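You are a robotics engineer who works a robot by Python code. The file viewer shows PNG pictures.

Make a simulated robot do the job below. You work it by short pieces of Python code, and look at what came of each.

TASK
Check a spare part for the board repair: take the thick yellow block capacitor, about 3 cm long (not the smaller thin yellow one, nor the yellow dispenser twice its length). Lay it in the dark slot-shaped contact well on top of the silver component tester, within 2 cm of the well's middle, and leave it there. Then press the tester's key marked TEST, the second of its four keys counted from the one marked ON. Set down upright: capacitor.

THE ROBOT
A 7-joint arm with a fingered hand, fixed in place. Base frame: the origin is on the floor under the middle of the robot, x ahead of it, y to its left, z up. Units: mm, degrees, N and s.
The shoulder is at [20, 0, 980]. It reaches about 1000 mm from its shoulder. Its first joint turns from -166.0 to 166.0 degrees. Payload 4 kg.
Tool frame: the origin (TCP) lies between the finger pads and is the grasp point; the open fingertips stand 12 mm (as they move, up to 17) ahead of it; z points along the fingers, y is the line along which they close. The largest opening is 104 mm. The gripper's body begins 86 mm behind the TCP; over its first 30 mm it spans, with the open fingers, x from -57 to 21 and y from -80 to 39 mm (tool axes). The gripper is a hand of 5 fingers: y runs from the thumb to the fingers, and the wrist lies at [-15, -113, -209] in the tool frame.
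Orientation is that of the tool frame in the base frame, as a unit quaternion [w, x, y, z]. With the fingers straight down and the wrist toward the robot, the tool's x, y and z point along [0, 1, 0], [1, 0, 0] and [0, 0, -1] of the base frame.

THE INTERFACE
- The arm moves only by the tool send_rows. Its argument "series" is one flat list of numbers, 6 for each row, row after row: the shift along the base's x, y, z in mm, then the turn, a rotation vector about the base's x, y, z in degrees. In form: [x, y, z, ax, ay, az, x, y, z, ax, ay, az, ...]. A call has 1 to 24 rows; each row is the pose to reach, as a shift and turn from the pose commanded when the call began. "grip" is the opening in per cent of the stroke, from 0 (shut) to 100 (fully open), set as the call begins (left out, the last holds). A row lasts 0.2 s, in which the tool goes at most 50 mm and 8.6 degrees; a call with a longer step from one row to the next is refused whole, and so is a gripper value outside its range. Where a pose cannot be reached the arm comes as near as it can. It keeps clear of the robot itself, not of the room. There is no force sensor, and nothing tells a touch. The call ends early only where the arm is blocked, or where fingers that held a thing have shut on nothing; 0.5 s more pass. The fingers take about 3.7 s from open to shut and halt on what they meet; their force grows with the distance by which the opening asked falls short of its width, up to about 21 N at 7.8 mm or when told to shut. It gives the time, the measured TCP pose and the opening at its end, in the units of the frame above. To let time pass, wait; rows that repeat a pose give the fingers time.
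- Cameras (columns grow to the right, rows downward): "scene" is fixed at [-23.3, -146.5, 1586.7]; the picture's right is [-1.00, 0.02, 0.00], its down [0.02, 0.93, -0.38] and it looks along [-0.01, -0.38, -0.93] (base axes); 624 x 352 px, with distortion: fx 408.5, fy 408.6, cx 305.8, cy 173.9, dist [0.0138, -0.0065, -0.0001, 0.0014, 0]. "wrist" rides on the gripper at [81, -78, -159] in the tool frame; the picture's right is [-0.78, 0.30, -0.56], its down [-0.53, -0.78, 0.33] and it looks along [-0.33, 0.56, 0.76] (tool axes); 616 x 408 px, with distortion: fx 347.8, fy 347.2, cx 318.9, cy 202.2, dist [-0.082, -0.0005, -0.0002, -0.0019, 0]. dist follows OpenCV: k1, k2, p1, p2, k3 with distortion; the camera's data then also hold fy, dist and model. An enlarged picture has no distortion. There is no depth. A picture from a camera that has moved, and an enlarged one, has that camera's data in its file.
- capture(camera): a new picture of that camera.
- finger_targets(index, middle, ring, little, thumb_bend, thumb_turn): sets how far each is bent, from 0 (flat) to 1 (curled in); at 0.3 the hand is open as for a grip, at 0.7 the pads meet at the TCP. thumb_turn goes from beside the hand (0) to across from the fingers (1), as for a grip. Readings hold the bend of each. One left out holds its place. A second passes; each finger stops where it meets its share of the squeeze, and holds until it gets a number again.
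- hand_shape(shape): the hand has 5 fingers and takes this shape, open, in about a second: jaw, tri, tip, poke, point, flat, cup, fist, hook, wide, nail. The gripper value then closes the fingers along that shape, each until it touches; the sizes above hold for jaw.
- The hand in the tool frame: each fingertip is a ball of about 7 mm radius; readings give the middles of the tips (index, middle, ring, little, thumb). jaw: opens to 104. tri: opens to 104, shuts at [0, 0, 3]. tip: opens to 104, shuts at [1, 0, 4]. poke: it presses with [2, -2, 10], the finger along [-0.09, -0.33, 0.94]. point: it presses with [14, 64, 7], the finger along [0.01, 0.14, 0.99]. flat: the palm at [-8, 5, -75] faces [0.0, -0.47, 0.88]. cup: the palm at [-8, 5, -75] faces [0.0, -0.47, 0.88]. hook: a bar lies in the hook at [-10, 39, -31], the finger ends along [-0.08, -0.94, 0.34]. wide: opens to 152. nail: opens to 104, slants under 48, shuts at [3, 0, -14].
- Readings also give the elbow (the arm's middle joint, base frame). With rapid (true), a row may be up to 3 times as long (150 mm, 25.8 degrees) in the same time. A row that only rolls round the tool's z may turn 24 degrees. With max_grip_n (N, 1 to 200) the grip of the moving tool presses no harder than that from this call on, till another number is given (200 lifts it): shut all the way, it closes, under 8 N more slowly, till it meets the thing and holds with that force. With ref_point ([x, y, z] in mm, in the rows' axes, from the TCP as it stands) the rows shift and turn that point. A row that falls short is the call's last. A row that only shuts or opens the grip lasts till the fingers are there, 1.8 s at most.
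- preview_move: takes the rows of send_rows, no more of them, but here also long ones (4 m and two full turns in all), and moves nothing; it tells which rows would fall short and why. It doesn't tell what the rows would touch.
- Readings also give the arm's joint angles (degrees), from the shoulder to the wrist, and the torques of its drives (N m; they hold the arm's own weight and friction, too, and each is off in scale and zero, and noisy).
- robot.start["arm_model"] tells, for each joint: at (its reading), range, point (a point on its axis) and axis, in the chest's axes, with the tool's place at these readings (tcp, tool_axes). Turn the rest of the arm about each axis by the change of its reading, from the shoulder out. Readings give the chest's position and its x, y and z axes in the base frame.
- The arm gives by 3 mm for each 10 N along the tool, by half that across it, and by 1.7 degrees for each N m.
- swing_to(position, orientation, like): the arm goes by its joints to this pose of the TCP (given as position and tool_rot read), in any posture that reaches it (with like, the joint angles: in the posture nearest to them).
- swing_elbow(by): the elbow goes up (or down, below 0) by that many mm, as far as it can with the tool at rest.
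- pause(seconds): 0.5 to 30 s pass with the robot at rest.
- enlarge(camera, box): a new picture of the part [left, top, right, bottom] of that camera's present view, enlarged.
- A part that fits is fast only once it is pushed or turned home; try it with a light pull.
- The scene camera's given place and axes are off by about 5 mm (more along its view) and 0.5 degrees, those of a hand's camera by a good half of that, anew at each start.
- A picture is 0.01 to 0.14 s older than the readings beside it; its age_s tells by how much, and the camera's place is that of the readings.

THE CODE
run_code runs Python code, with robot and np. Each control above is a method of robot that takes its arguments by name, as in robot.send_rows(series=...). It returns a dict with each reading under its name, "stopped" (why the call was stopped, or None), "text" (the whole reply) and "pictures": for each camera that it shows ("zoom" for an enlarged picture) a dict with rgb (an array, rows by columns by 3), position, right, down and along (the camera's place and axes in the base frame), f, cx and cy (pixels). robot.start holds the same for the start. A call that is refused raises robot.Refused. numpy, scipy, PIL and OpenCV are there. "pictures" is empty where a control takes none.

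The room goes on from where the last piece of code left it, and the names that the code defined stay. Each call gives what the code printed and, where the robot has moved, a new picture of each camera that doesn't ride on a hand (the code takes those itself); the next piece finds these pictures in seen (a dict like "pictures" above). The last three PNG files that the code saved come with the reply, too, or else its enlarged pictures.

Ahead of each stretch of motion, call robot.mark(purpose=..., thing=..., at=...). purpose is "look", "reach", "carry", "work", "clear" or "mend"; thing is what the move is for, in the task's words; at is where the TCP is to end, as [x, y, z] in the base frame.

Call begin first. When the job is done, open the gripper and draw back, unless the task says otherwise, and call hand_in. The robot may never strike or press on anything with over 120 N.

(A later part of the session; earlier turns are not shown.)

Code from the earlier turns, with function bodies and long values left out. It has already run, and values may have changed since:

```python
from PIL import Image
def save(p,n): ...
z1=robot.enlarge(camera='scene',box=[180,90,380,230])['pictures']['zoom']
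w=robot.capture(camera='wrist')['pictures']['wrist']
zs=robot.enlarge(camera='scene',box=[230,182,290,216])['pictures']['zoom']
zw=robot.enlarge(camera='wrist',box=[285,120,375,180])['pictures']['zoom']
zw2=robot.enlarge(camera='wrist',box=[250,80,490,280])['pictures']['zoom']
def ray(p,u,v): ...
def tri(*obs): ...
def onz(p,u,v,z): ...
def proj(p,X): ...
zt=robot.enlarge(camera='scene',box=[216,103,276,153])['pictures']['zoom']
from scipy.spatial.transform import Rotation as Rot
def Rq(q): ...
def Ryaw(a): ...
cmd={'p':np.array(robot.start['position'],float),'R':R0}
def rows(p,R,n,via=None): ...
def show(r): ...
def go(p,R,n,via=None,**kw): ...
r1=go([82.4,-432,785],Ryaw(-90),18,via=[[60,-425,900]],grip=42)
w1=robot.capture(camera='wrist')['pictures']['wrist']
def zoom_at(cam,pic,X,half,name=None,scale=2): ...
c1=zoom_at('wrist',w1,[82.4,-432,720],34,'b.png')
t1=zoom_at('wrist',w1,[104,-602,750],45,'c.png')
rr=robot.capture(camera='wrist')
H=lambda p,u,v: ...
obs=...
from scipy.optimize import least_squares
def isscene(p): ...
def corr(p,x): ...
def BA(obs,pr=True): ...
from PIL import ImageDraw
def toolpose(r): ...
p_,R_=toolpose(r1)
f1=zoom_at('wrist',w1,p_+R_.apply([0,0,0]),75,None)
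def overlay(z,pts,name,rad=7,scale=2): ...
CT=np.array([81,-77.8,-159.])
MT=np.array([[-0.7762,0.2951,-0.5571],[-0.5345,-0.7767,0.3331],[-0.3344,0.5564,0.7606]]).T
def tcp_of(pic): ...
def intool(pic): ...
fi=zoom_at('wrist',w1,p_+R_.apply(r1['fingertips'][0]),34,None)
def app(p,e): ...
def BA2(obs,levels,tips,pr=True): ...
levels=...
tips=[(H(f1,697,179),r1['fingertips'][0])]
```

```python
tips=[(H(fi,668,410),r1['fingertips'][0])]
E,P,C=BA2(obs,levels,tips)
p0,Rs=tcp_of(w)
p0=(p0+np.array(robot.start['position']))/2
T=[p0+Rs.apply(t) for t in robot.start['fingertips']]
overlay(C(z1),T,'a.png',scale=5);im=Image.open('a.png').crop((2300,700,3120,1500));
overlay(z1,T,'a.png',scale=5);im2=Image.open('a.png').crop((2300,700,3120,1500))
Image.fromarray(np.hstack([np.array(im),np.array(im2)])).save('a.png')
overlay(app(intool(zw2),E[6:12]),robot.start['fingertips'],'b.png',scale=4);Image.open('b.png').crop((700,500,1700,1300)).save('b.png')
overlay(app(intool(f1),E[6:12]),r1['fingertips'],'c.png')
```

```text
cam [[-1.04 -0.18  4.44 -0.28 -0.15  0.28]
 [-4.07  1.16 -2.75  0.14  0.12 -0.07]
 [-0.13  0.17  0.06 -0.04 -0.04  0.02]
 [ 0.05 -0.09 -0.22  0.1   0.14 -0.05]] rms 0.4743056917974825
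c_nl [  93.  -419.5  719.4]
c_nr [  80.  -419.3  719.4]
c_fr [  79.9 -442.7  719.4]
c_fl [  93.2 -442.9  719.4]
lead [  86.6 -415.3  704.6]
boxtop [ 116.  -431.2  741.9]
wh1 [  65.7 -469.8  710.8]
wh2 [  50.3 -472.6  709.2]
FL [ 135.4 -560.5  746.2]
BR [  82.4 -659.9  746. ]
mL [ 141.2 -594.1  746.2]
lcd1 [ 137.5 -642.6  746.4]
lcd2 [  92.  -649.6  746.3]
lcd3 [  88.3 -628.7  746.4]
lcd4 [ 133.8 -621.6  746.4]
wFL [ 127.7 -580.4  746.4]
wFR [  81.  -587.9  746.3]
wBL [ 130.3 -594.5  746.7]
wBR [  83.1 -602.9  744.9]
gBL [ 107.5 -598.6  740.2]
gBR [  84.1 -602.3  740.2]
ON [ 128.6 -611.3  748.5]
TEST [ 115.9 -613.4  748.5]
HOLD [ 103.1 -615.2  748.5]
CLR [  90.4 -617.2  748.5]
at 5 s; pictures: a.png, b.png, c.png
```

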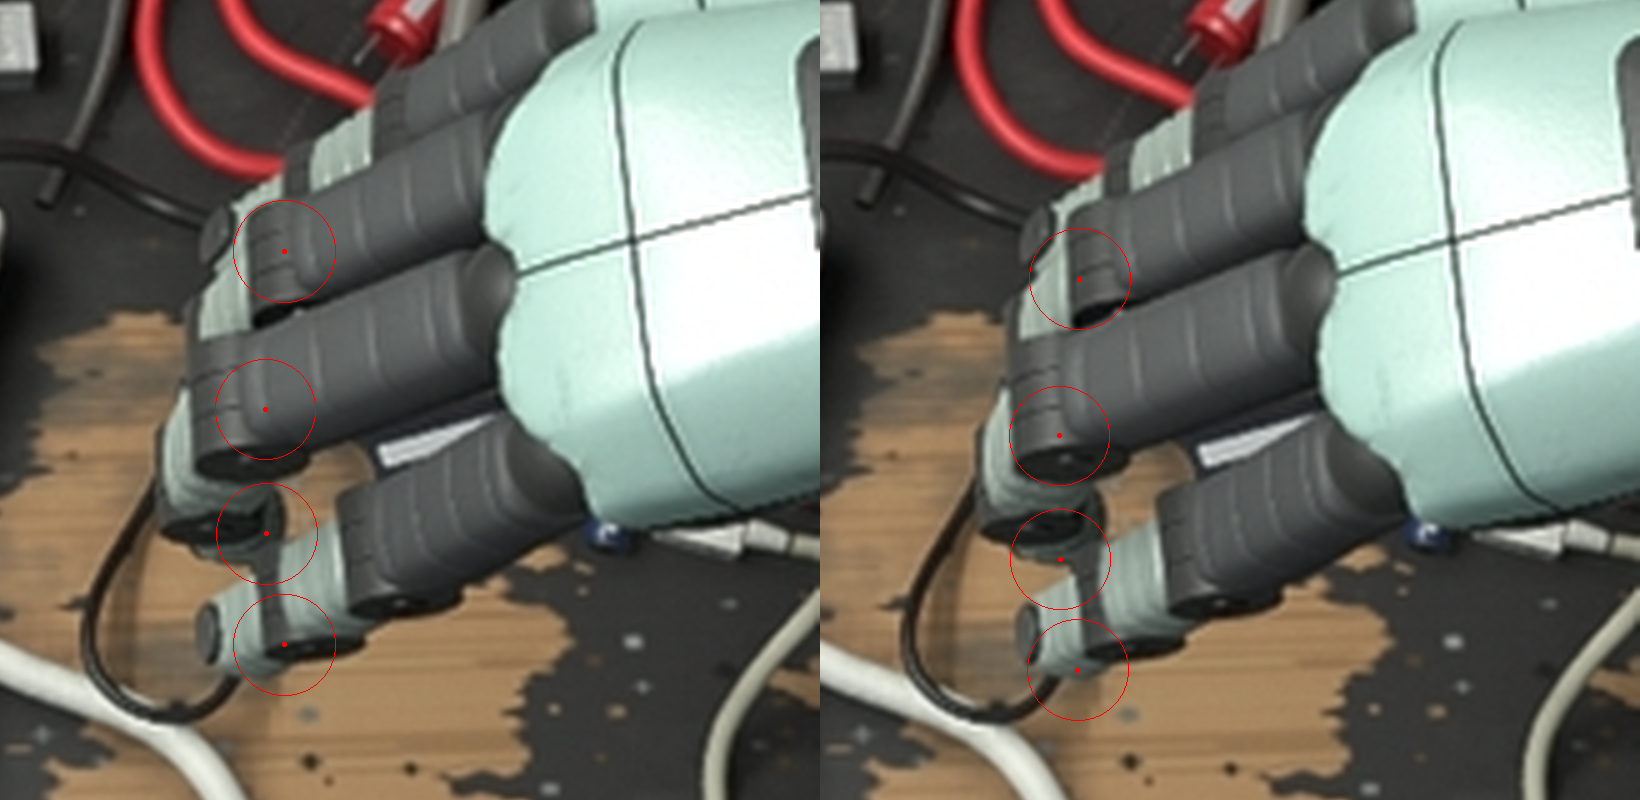

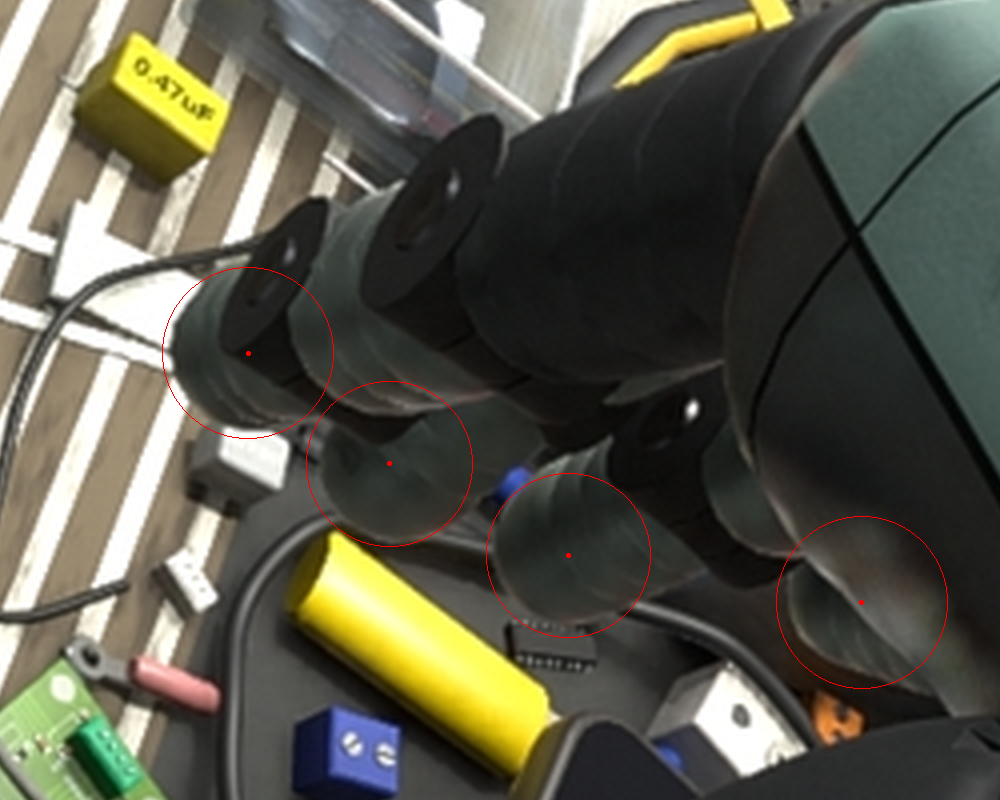

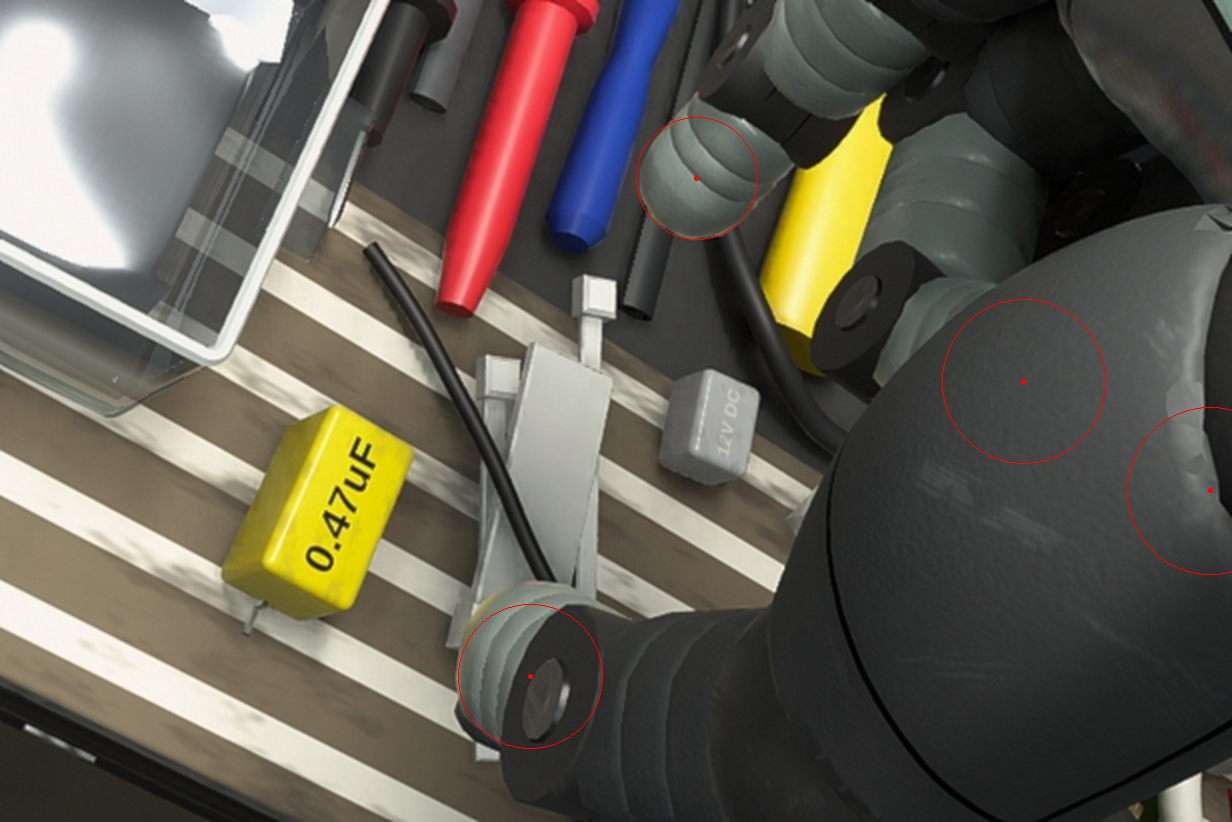

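```python
cmd['p']=np.array([84.4,-433.1,784.8])   # best estimate of where the commanded pose really is
robot.mark(purpose='reach',thing='thick yellow block capacitor',at=[86.5,-431,721])
r2=go([86.5,-431,721],Ryaw(-90),7,grip=37)
w2=robot.capture(camera='wrist')['pictures']['wrist'];save(w2,'a.png')
print(tcp_of(w2)[0])
c2=zoom_at('wrist',w2,[84,-431,718],45,'b.png')
t2=zoom_at('wrist',w2,[104,-602,748],52,'c.png')
```

```text
stopped None
time_s 6.8
position [84.8, -429.8, 719.5]
tool_rot [-0.001, 1.0, 0.002, 0.002]
finger_gap 41.3
bend [0.55, 0.93, 0.95, 0.96, 0.54, 1.0]
fingertips [[1.0, 27.2, 2.9], [-9.5, -3.9, -47.2], [-24.6, -6.4, -55.1], [-36.4, -7.8, -62.1], [0.3, -27.9, 3.3]]
joint angles [45.5, 42.5, -39.7, 129.3, 147.5, 25.0, -124.4]
joint torques [0.79, -16.0, -3.72, -3.34, 0.28, 0.54, -0.12]
[  85.98107378 -431.3135663   721.31320301]
at 7 s; pictures: scene, a.png, b.png, c.png
```

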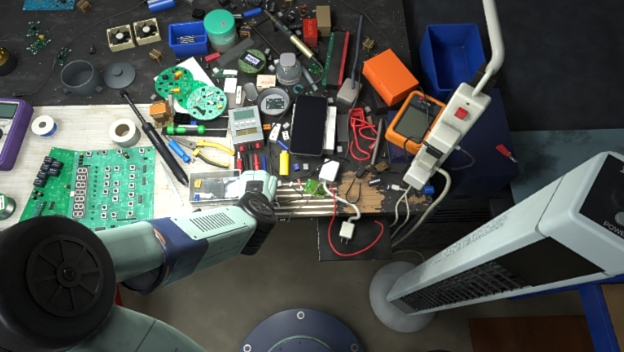

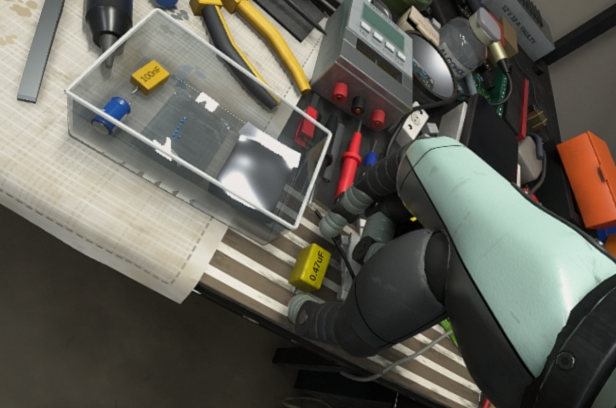

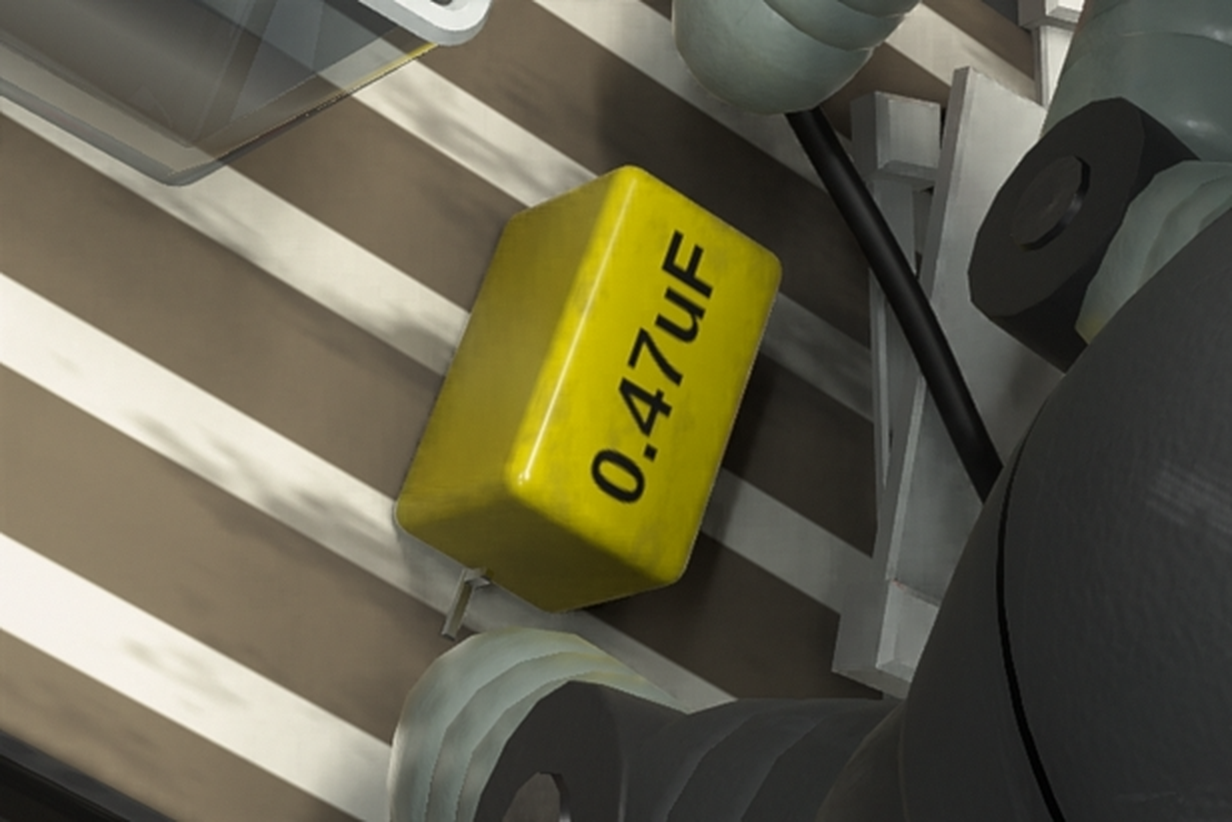

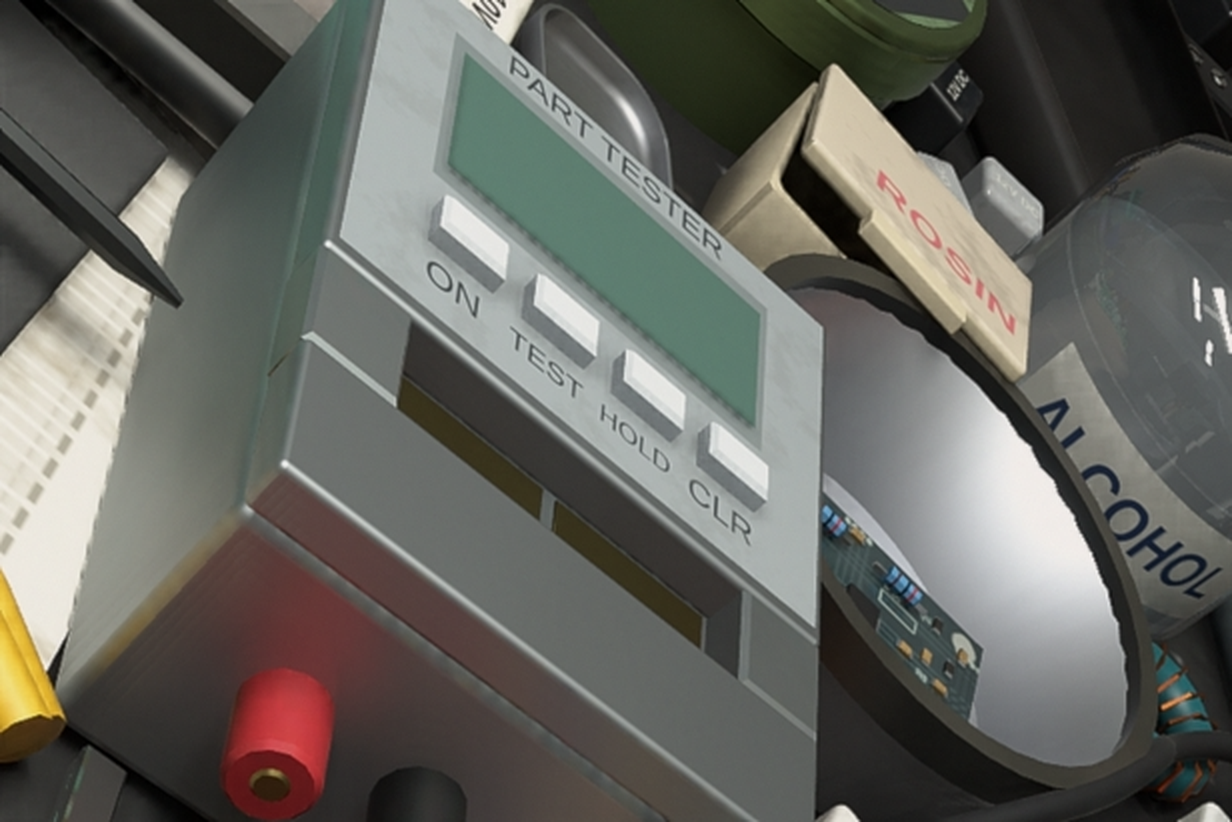

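```python
for k,uv in dict(c_nl=(505,487),c_nr=(680,586),c_fr=(785,258),c_fl=(628,162),lead=(450,636),wh1=(968,68)).items(): obs[k].append(H(c2,*uv))
for k,uv in dict(FL=(285,465),BR=(823,326),mL=(330,244),lcd1=(466,51),lcd2=(761,315),lcd3=(756,428),lcd4=(447,164),wFL=(396,408),wFR=(738,679),wBL=(411,322),wBR=(742,588),gBL=(543,490),gBR=(701,617),ON=(476,229),TEST=(568,306),HOLD=(655,381),CLR=(739,452)).items(): obs[k].append(H(t2,*uv))
obs['c_nlb']=[H(c1,338,537),H(c2,393,522)]
obs['c_nrb']=[(zs,297,267),(zw,203,230),H(c1,513,633),H(c2,552,615)]
obs['c_flb']=[H(c1,486,203),H(c2,511,214)]
obs['dot']=[H(c1,587,468),H(c2,647,450)]
levels2=levels+[['c_nlb','c_nrb','c_flb']]
E,P,C=BA2(obs,levels2,tips)
pp,RR=tcp_of(w2)
overlay(C(c2),[pp+RR.apply(t) for t in (r2['fingertips'][0],r2['fingertips'][4],[0,18.7,4],[0,-18.7,4],[0,-11.7,4])],'a.png')
```

```text
cam [[-1.3  -0.    5.04 -0.27 -0.17  0.24]
 [-4.63  1.28 -3.6   0.21  0.26 -0.1 ]
 [-0.27  0.2   0.05 -0.05 -0.08  0.02]
 [ 0.05 -0.14  0.25  0.08  0.1  -0.06]
 [ 0.04 -0.09 -0.5   0.07  0.13 -0.  ]] rms 0.5058924028828998
c_nl [  93.5 -419.2  719.7]
c_nr [  80.4 -419.1  719.8]
c_fr [  80.3 -442.5  719.8]
c_fl [  93.5 -442.6  719.8]
lead [  86.9 -415.   705.1]
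boxtop [ 116.3 -430.9  742.4]
wh1 [  66.1 -469.5  711.5]
wh2 [  50.7 -472.3  709.9]
FL [ 135.6 -560.   746.9]
BR [  83.  -659.3  746.6]
mL [ 141.4 -593.5  746.9]
lcd1 [ 137.8 -642.   747.1]
lcd2 [  92.4 -648.9  746.9]
lcd3 [  88.7 -628.1  747. ]
lcd4 [ 134.2 -621.   747.1]
wFL [ 128.1 -580.   746.9]
wFR [  81.5 -587.6  746.7]
wBL [ 130.5 -594.1  746.9]
wBR [  83.7 -602.3  745.9]
gBL [ 107.9 -597.9  741. ]
gBR [  84.6 -601.7  740.9]
ON [ 129.  -610.6  749.4]
TEST [ 116.3 -612.7  749.4]
HOLD [ 103.6 -614.5  749.3]
CLR [  91.  -616.6  749.3]
c_nlb [  93.2 -419.6  704.8]
c_nrb [  80.4 -419.5  704.7]
c_flb [  93.4 -442.4  704.8]
dot [  86.7 -424.8  722.1]
at 7 s; pictures: a.png
```

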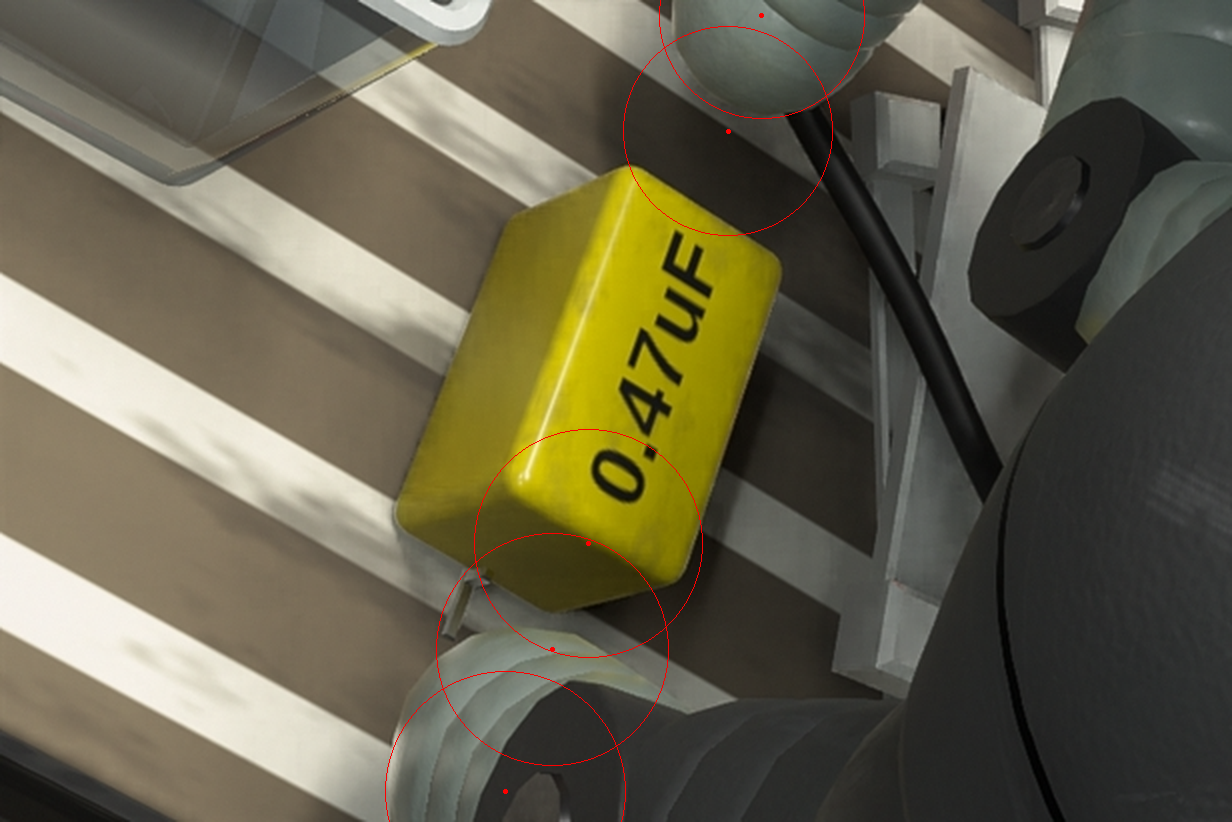

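```python
robot.mark(purpose='reach',thing='thick yellow block capacitor',at=[87,-431,718.5])
d=[0.8,0,-2.5,0,0,0]
r3=robot.send_rows(series=d*2,grip=0,max_grip_n=8);cmd['p']=cmd['p']+d[:3];show(r3)
w3=robot.capture(camera='wrist')['pictures']['wrist'];save(w3,'a.png')
print(tcp_of(w3)[0])
c3=zoom_at('wrist',w3,[84,-431,716],50,'b.png')
```

```text
stopped None
time_s 7.7
position [86.7, -430.4, 716.5]
tool_rot [-0.001, 1.0, 0.002, 0.002]
finger_gap 27.8
bend [0.59, 0.93, 0.95, 0.96, 0.6, 1.0]
fingertips [[-0.6, 19.9, 3.5], [-9.5, -3.9, -47.2], [-24.6, -6.4, -55.1], [-36.4, -7.8, -62.1], [-0.2, -19.1, 2.9]]
joint angles [45.3, 43.0, -39.7, 129.3, 147.9, 25.3, -124.4]
joint torques [0.88, -16.72, -3.52, -3.42, 0.24, 0.52, -0.09]
[  86.98651071 -430.22098861  719.51295738]
at 8 s; pictures: scene, a.png, b.png
```

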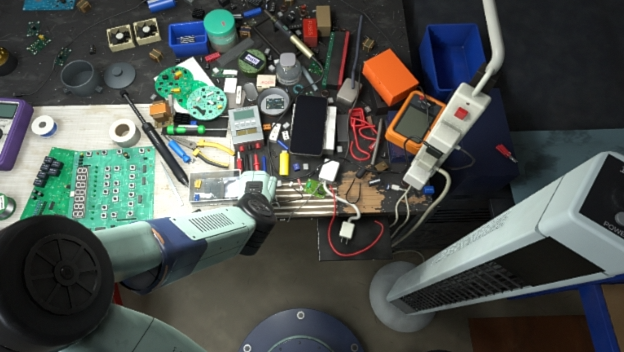

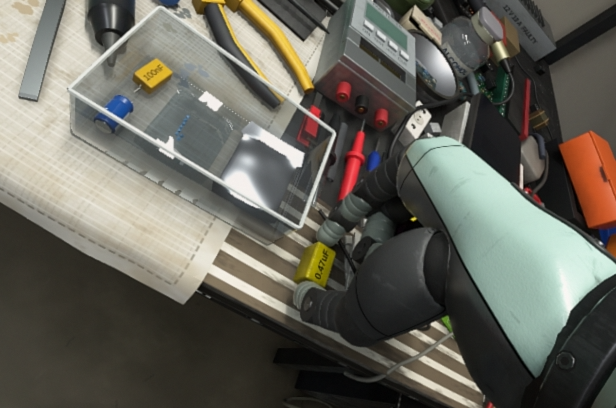

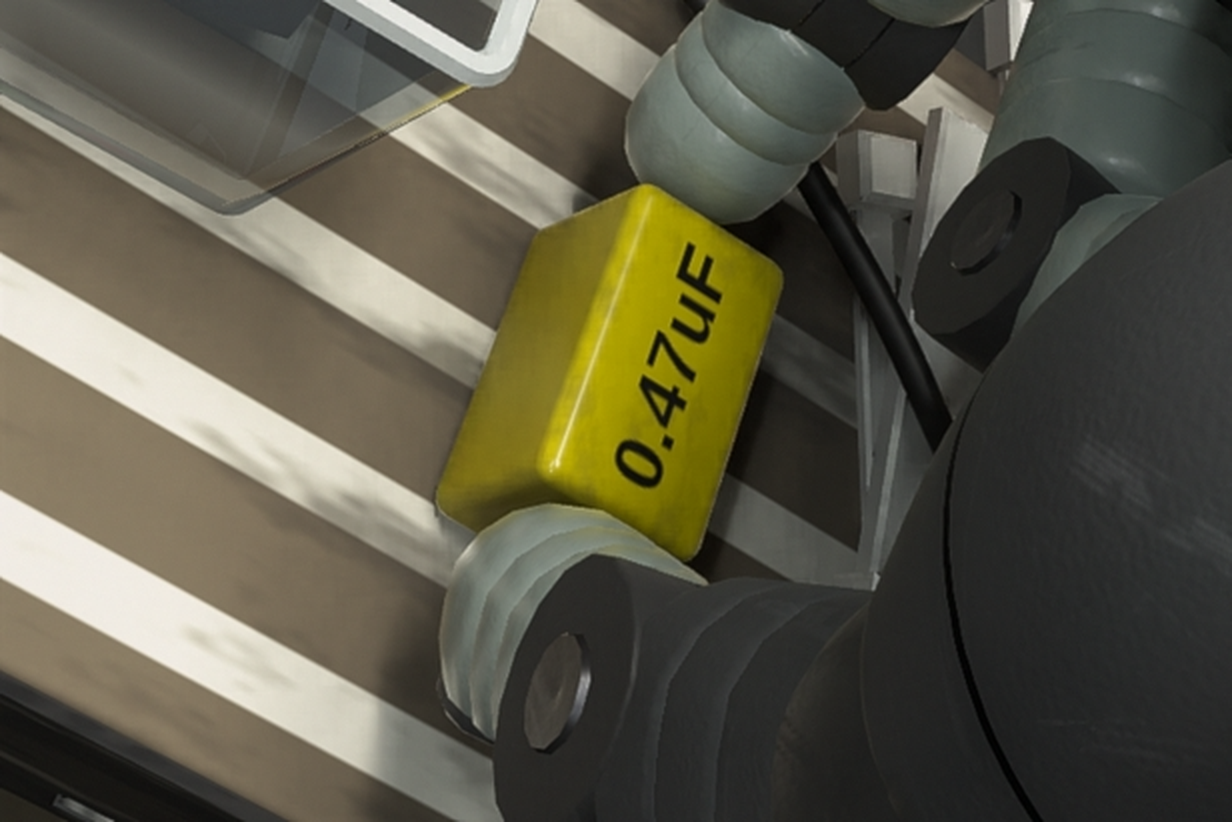

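```python
w3=robot.capture(camera='wrist')['pictures']['wrist']
print(tcp_of(w3)[0])
c3=zoom_at('wrist',w3,[84,-431,716],50,'b.png')
def carry_rows(p,R,n,via,t0=0.2):
    a=np.array(rows(p,R,n,via)).reshape(-1,6);rv=a[-1,3:].copy()
    for i in range(n):
        t=max(0,((i+1)/n-t0)/(1-t0));s=0.6*(0.5-0.5*np.cos(np.pi*t))+0.4*t;a[i,3:]=rv*s
    return a
A=carry_rows([106,-591.2,772],Ryaw(8.9),22,[[87.3,-431,800],[87.3,-440,830],[106,-591.2,830]])
print(A.round(1))
print(robot.preview_move(series=[float(x) for x in A.ravel()])['text'])
```

```text
[  86.98651071 -430.22098861  719.51295738]
[[ 0.000e+00 -0.000e+00  1.700e+00  0.000e+00  0.000e+00  0.000e+00]
 [ 0.000e+00 -0.000e+00  6.500e+00  0.000e+00  0.000e+00  0.000e+00]
 [ 0.000e+00 -2.000e-01  1.410e+01  0.000e+00  0.000e+00  0.000e+00]
 [ 0.000e+00 -6.000e-01  2.400e+01  0.000e+00  0.000e+00  0.000e+00]
 [ 1.000e-01 -1.700e+00  3.530e+01  0.000e+00  0.000e+00  1.500e+00]
 [ 3.000e-01 -4.000e+00  4.750e+01  0.000e+00  0.000e+00  4.800e+00]
 [ 8.000e-01 -8.100e+00  5.950e+01  0.000e+00  0.000e+00  9.000e+00]
 [ 1.500e+00 -1.480e+01  7.070e+01  0.000e+00  0.000e+00  1.400e+01]
 [ 2.500e+00 -2.450e+01  8.040e+01  0.000e+00  0.000e+00  1.980e+01]
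 [ 4.000e+00 -3.750e+01  8.810e+01  0.000e+00  0.000e+00  2.620e+01]
 [ 5.800e+00 -5.340e+01  9.340e+01  0.000e+00  0.000e+00  3.320e+01]
 [ 8.000e+00 -7.150e+01  9.620e+01  0.000e+00  0.000e+00  4.040e+01]
 [ 1.020e+01 -9.050e+01  9.630e+01  0.000e+00  0.000e+00  4.790e+01]
 [ 1.240e+01 -1.089e+02  9.400e+01  0.000e+00  0.000e+00  5.550e+01]
 [ 1.440e+01 -1.254e+02  8.960e+01  0.000e+00  0.000e+00  6.290e+01]
 [ 1.610e+01 -1.388e+02  8.370e+01  0.000e+00  0.000e+00  7.000e+01]
 [ 1.730e+01 -1.487e+02  7.680e+01  0.000e+00  0.000e+00  7.660e+01]
 [ 1.810e+01 -1.551e+02  6.980e+01  0.000e+00  0.000e+00  8.270e+01]
 [ 1.850e+01 -1.585e+02  6.330e+01  0.000e+00  0.000e+00  8.800e+01]
 [ 1.870e+01 -1.598e+02  5.810e+01  0.000e+00  0.000e+00  9.250e+01]
 [ 1.870e+01 -1.602e+02  5.470e+01  0.000e+00  0.000e+00  9.620e+01]
 [ 1.870e+01 -1.602e+02  5.350e+01  0.000e+00  0.000e+00  9.890e+01]]
every row is in reach
fingertips at the last pose, as now bent (base frame): [[124.0, -588.0, 767.0], [102.0, -600.0, 818.0], [102.0, -617.0, 826.0], [102.0, -628.0, 833.0], [87.0, -594.0, 768.0]]
at 8 s; pictures: scene, b.png
```

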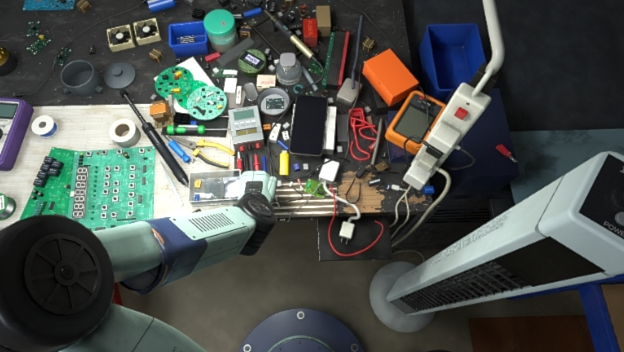

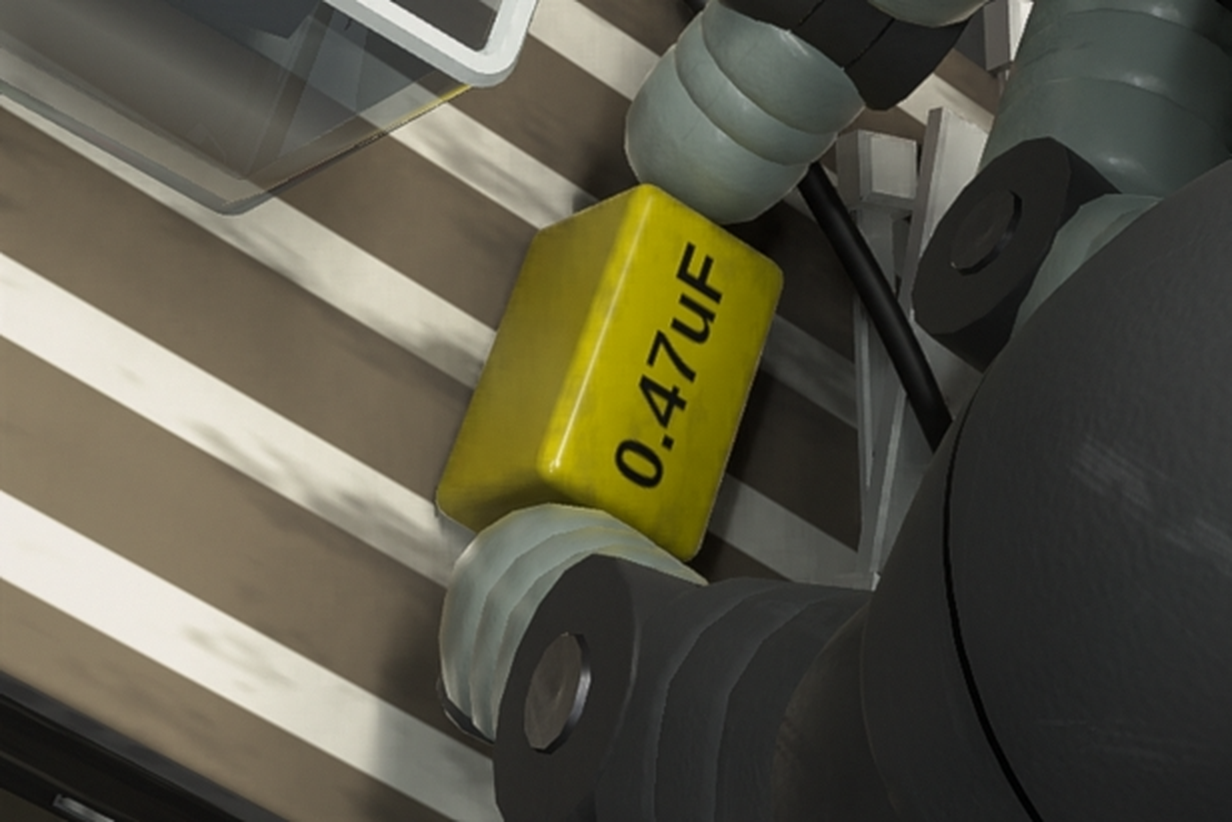

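```python
np.set_printoptions(suppress=True)
robot.mark(purpose='carry',thing='thick yellow block capacitor to the contact well',at=[106,-591,756])
r4=robot.send_rows(series=[float(x) for x in A.ravel()]);show(r4)
cmd['p']=np.array([106,-591.2,772.]);cmd['R']=Ryaw(8.9)
w4=robot.capture(camera='wrist')['pictures']['wrist'];save(w4,'a.png')
print(tcp_of(w4)[0])
c4=zoom_at('wrist',w4,[106,-594,752],62,'b.png')
s4=robot.enlarge(camera='scene',box=[216,103,276,153])['pictures']['zoom'];Image.fromarray(s4['rgb']).resize((1248,700),Image.LANCZOS).save('c.png')
```

```text
stopped None
time_s 12.8
position [105.6, -590.5, 770.1]
tool_rot [0.0, 0.652, 0.759, 0.001]
finger_gap 22.9
bend [0.62, 1.0, 1.0, 1.0, 0.62, 1.0]
fingertips [[0.1, 16.7, 2.2], [-7.8, -2.7, -59.1], [-25.5, -4.7, -65.7], [-36.8, -5.5, -70.5], [0.3, -16.2, 3.2]]
joint angles [80.9, 56.8, -20.2, 69.7, 55.2, 75.8, -126.9]
joint torques [1.13, -25.97, -1.56, -7.32, 0.51, 0.59, -0.03]
[ 105.6445517  -592.58202353  771.90349443]
at 13 s; pictures: scene, a.png, b.png, c.png
```

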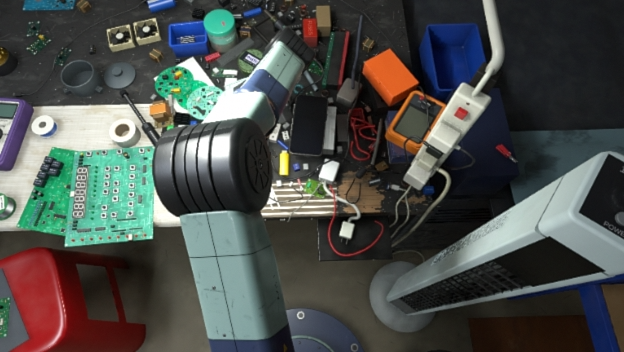

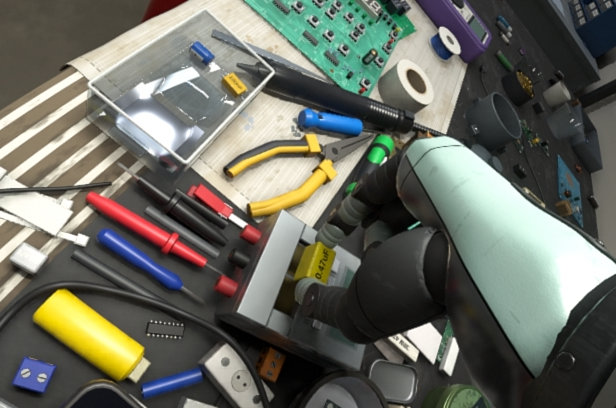

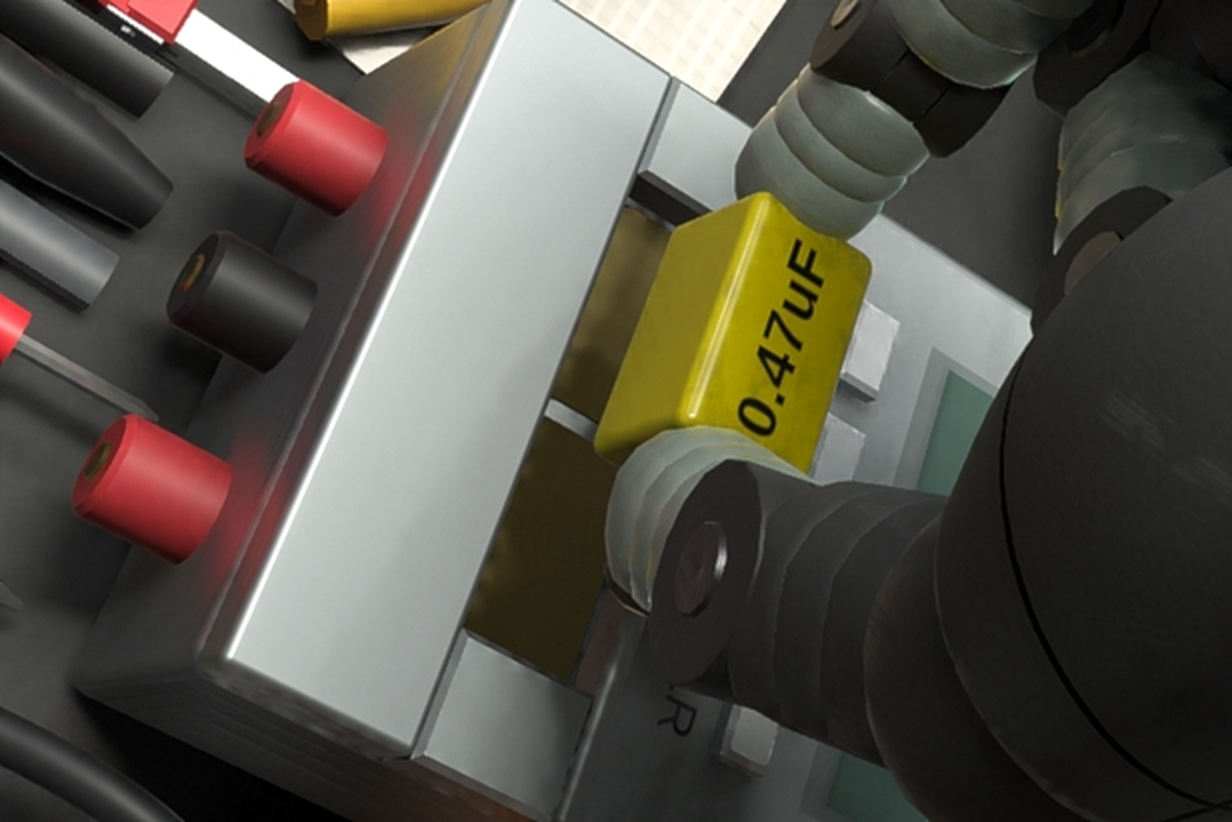

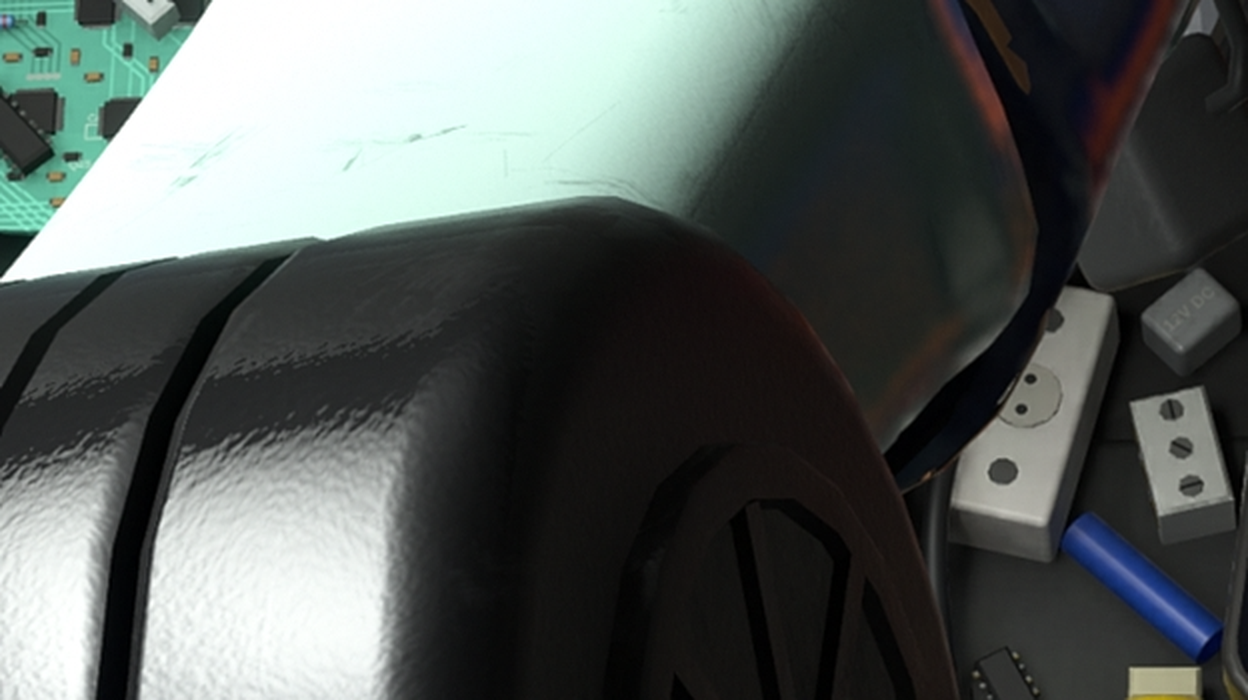

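```python
pp,RR=tcp_of(w4)
c4b=zoom_at('wrist',w4,pp+RR.apply([-2,0,4]),36,'a.png')
c4c=zoom_at('wrist',w4,[80,-590,747],45,'b.png')
im=np.array(Image.open('b.png')).astype(float)/255;Image.fromarray((im**0.6*255).astype('uint8')).save('b.png')
c4d=zoom_at('wrist',w4,[128,-582,747],36,'c.png')
```

```text
at 13 s; pictures: a.png, b.png, c.png
```

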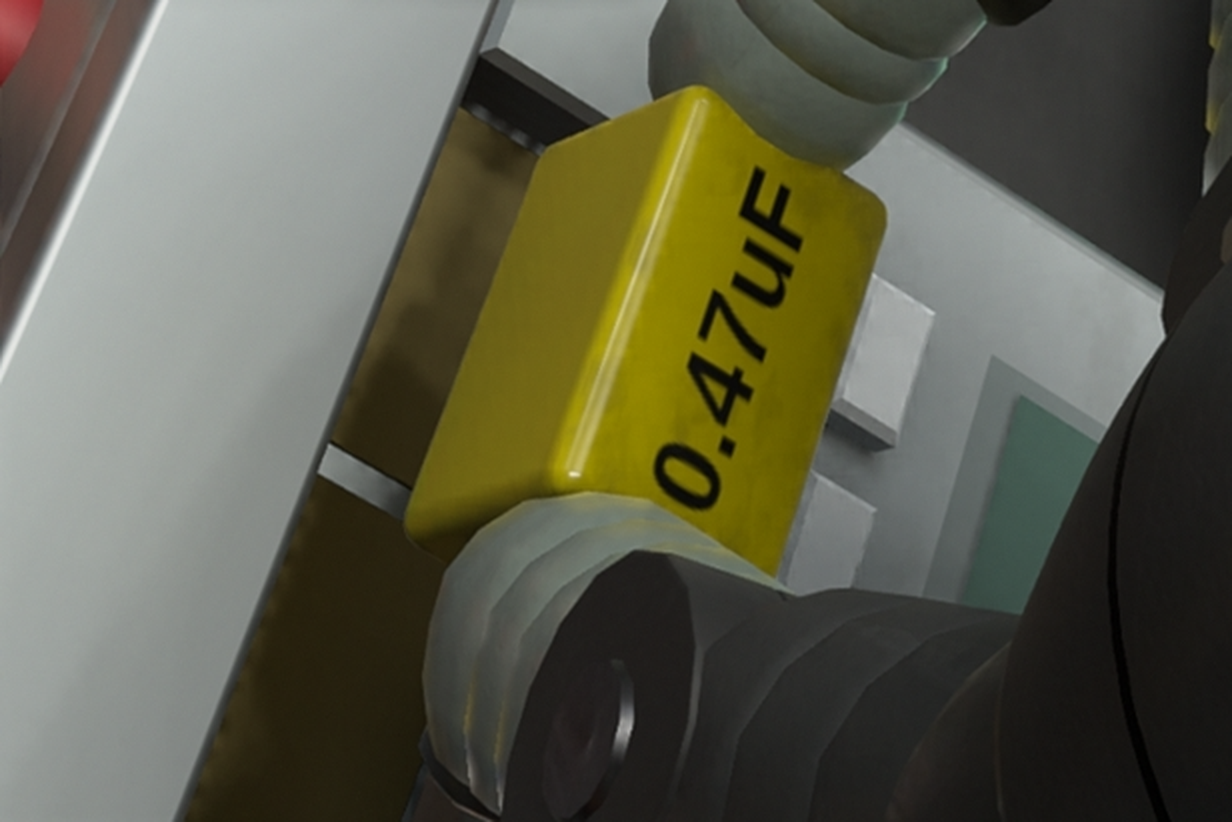

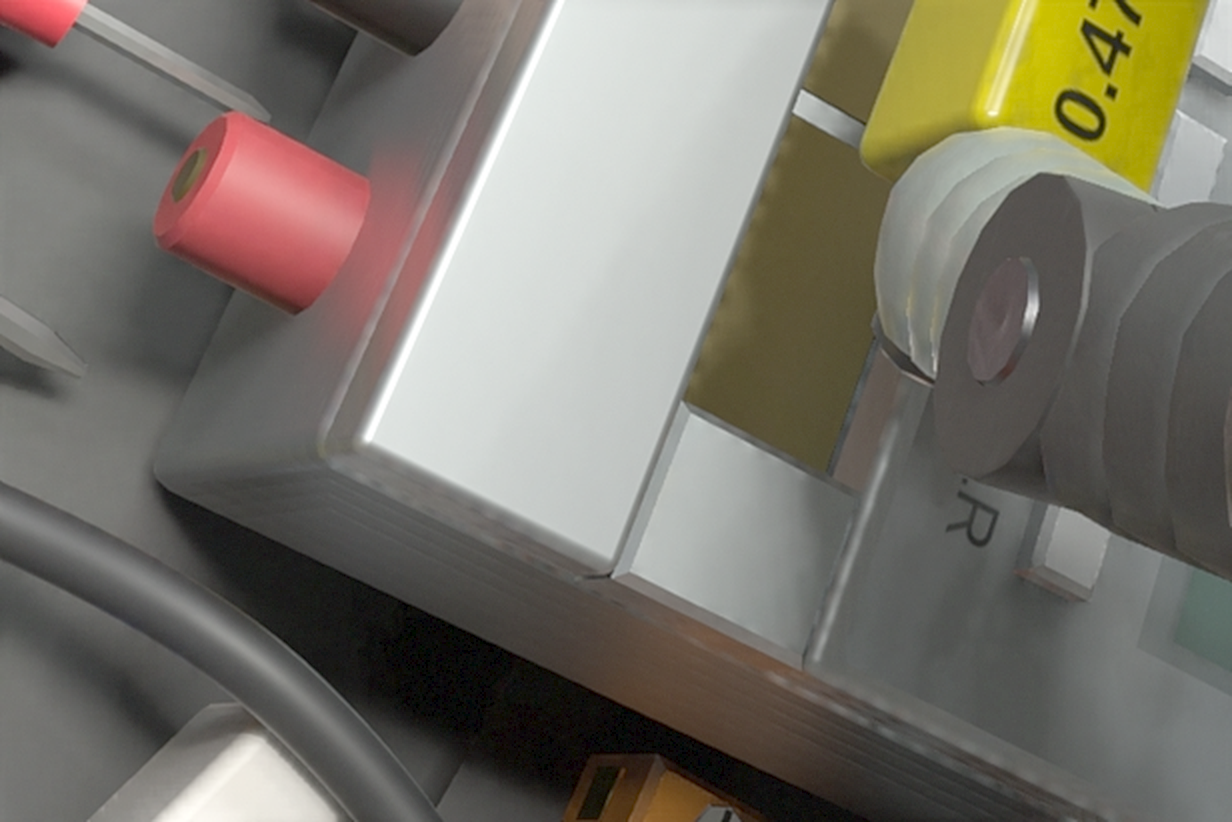

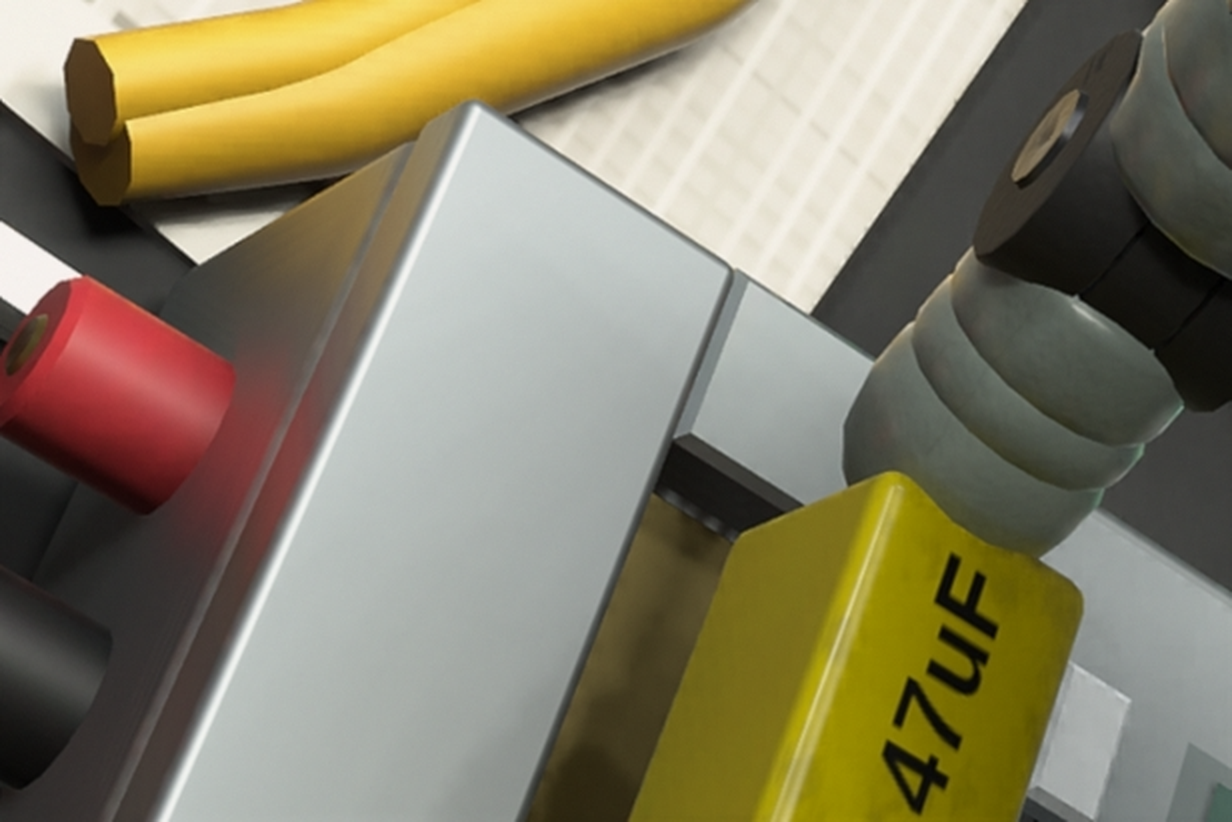

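```python
obs['FL'].append(H(c4d,470,106))
obs['wFL'].append(H(c4d,675,440))
obs['wFR'].append(H(c4c,682,402))
obs['wBR'].append(H(c4c,856,495))
obs['lcd4'].append(H(c4b,1021,394))
obs['FR']=[H(zt,868,503),H(c4c,366,443)]
obs['mR']=[H(zt,834,322),H(t1,848,614),H(t2,816,626),H(c4c,815,662)]
obs['sFR']=[H(zt,852,401),H(t1,837,738),H(t2,814,733),H(c4c,611,574)]
obs['sFL']=[H(zt,426,472),H(t1,270,365),H(t2,304,336),H(c4d,734,268)]
obs['ONc']=[H(zt,517,271),H(t1,510,240),H(t2,509,247),H(c4b,896,431)]
obs['TESTc']=[H(zt,543,266),H(t1,544,264),H(t2,540,274),H(c4b,876,509)]
obs['boxtop'].append((w4,187,162))
levels3=levels2+[['FL','FR','mR','mL'],['sFR','sFL'],['ONc','TESTc','TEST']]
E,P,C=BA2(obs,levels3,tips)
# capacitor model
cen=np.mean([P[k] for k in ('c_nl','c_nr','c_fr','c_fl')],0);ztop=cen[2]+0.6;cen[2]=(cen[2]+P['c_nlb'][2])/2
M={k:P[k]-cen for k in P if k.startswith('c_')}
for k,uv in dict(dot=(647,450),F1=(677,232),F2=(709,298),s7=(650,319)).items(): M[k]=onz(C(c2),*H(c2,*uv)[1:],ztop)-cen
o4=dict(c_nl=(553,483),c_fl=(697,81),c_fr=(891,203),c_nlb=(402,535),c_flb=(546,148),dot=(724,455),F1=(757,168),F2=(797,251),s7=(717,282))
def fitcap(z,o,X0,yaw,zs_=1.0):
    q=C(z)
    def f(x):
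        R=Rot.from_euler('z',yaw,degrees=True)*Rot.from_rotvec(x[3:],degrees=True);res=[]
        for k,uv in o.items():
            X=x[:3]+R.apply(M[k]);d=(X-q['position'])@q['along']
            res+=list((proj(q,X)-H(z,*uv)[1:])*d/q['f']/0.15)
        return np.array(res+[(x[2]-X0[2])/zs_])
    s=least_squares(f,list(X0)+[0,0,0]);print('cap',s.x.round(2),'rms',np.sqrt(np.mean(s.fun**2)).round(2));return s.x
print('cen',cen)
o3=dict(c_nl=(538,474),c_fl=(644,181),c_fr=(787,269),c_nlb=(433,506),c_flb=(538,230),dot=(665,441),F1=(690,244),F2=(717,304),s7=(665,323))
x3=fitcap(c3,o3,cen,0)
x4=fitcap(c4b,o4,[106,-591,cen[2]+53.5],98.9)
x4=fitcap(c4b,o4,[106,-591,cen[2]+53.5],98.9,10)
```

```text
cam [[-22.6   -9.14 190.65  -1.01  -1.25  -0.06]
 [ -2.69  -7.96  16.55   0.13  -0.43   2.66]
 [  4.88   0.41   2.24  -0.35   1.17   0.59]
 [ -4.4  -13.53 -16.36   2.13  -2.94  -1.89]
 [ -3.74  -0.01  14.36  -0.75   0.51   0.7 ]
 [  0.2   -1.62   1.62   0.38   0.84   1.53]] rms 5.744605566144244
c_nl [ 102.5 -432.9  725.1]
c_nr [  91.2 -432.4  725. ]
c_fr [  90.2 -452.9  725. ]
c_fl [ 101.6 -453.3  725.2]
lead [  97.3 -429.2  711.4]
boxtop [ 126.9 -451.9  740. ]
wh1 [  80.6 -470.4  726.1]
wh2 [  68.4 -472.3  725. ]
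FL [ 135.  -531.9  769.5]
BR [  91.6 -608.9  768.9]
mL [ 138.1 -560.7  769. ]
lcd1 [ 134.1 -596.5  770.4]
lcd2 [  99.1 -600.7  769.7]
lcd3 [  96.8 -584.9  769.5]
lcd4 [ 132.1 -580.1  770.4]
wFL [ 128.5 -548.7  768.5]
wFR [  91.  -555.5  766.8]
wBL [ 129.7 -560.9  768.9]
wBR [  92.5 -568.   764.9]
gBL [ 112.1 -564.7  762.5]
gBR [  94.  -567.   762.2]
ON [ 128.  -573.5  770.8]
TEST [ 118.2 -574.6  770.9]
HOLD [ 108.4 -575.9  770.5]
CLR [  98.6 -577.1  770.3]
c_nlb [ 102.1 -433.7  710.9]
c_nrb [  91.4 -433.1  710.8]
c_flb [ 101.1 -453.9  711. ]
dot [  97.3 -436.1  730.2]
FR [  77.6 -541.   768.6]
mR [  84.2 -569.   767.4]
sFR [  81.8 -557.   766.7]
sFL [ 137.4 -546.8  769.2]
ONc [ 125.1 -574.5  771.4]
TESTc [ 121.6 -575.3  771.2]
cen [  96.3582693  -442.86913916  717.99180075]
cap [  96.31 -439.    717.85   -0.9     1.35    0.93] rms 1.85
cap [ 115.89 -558.36  777.79   -1.31   -1.31    4.98] rms 2.89
cap [ 113.33 -556.94  782.18   -0.7    -0.75    4.44] rms 2.2
at 13 s; pictures: none, as the robot has not moved
```

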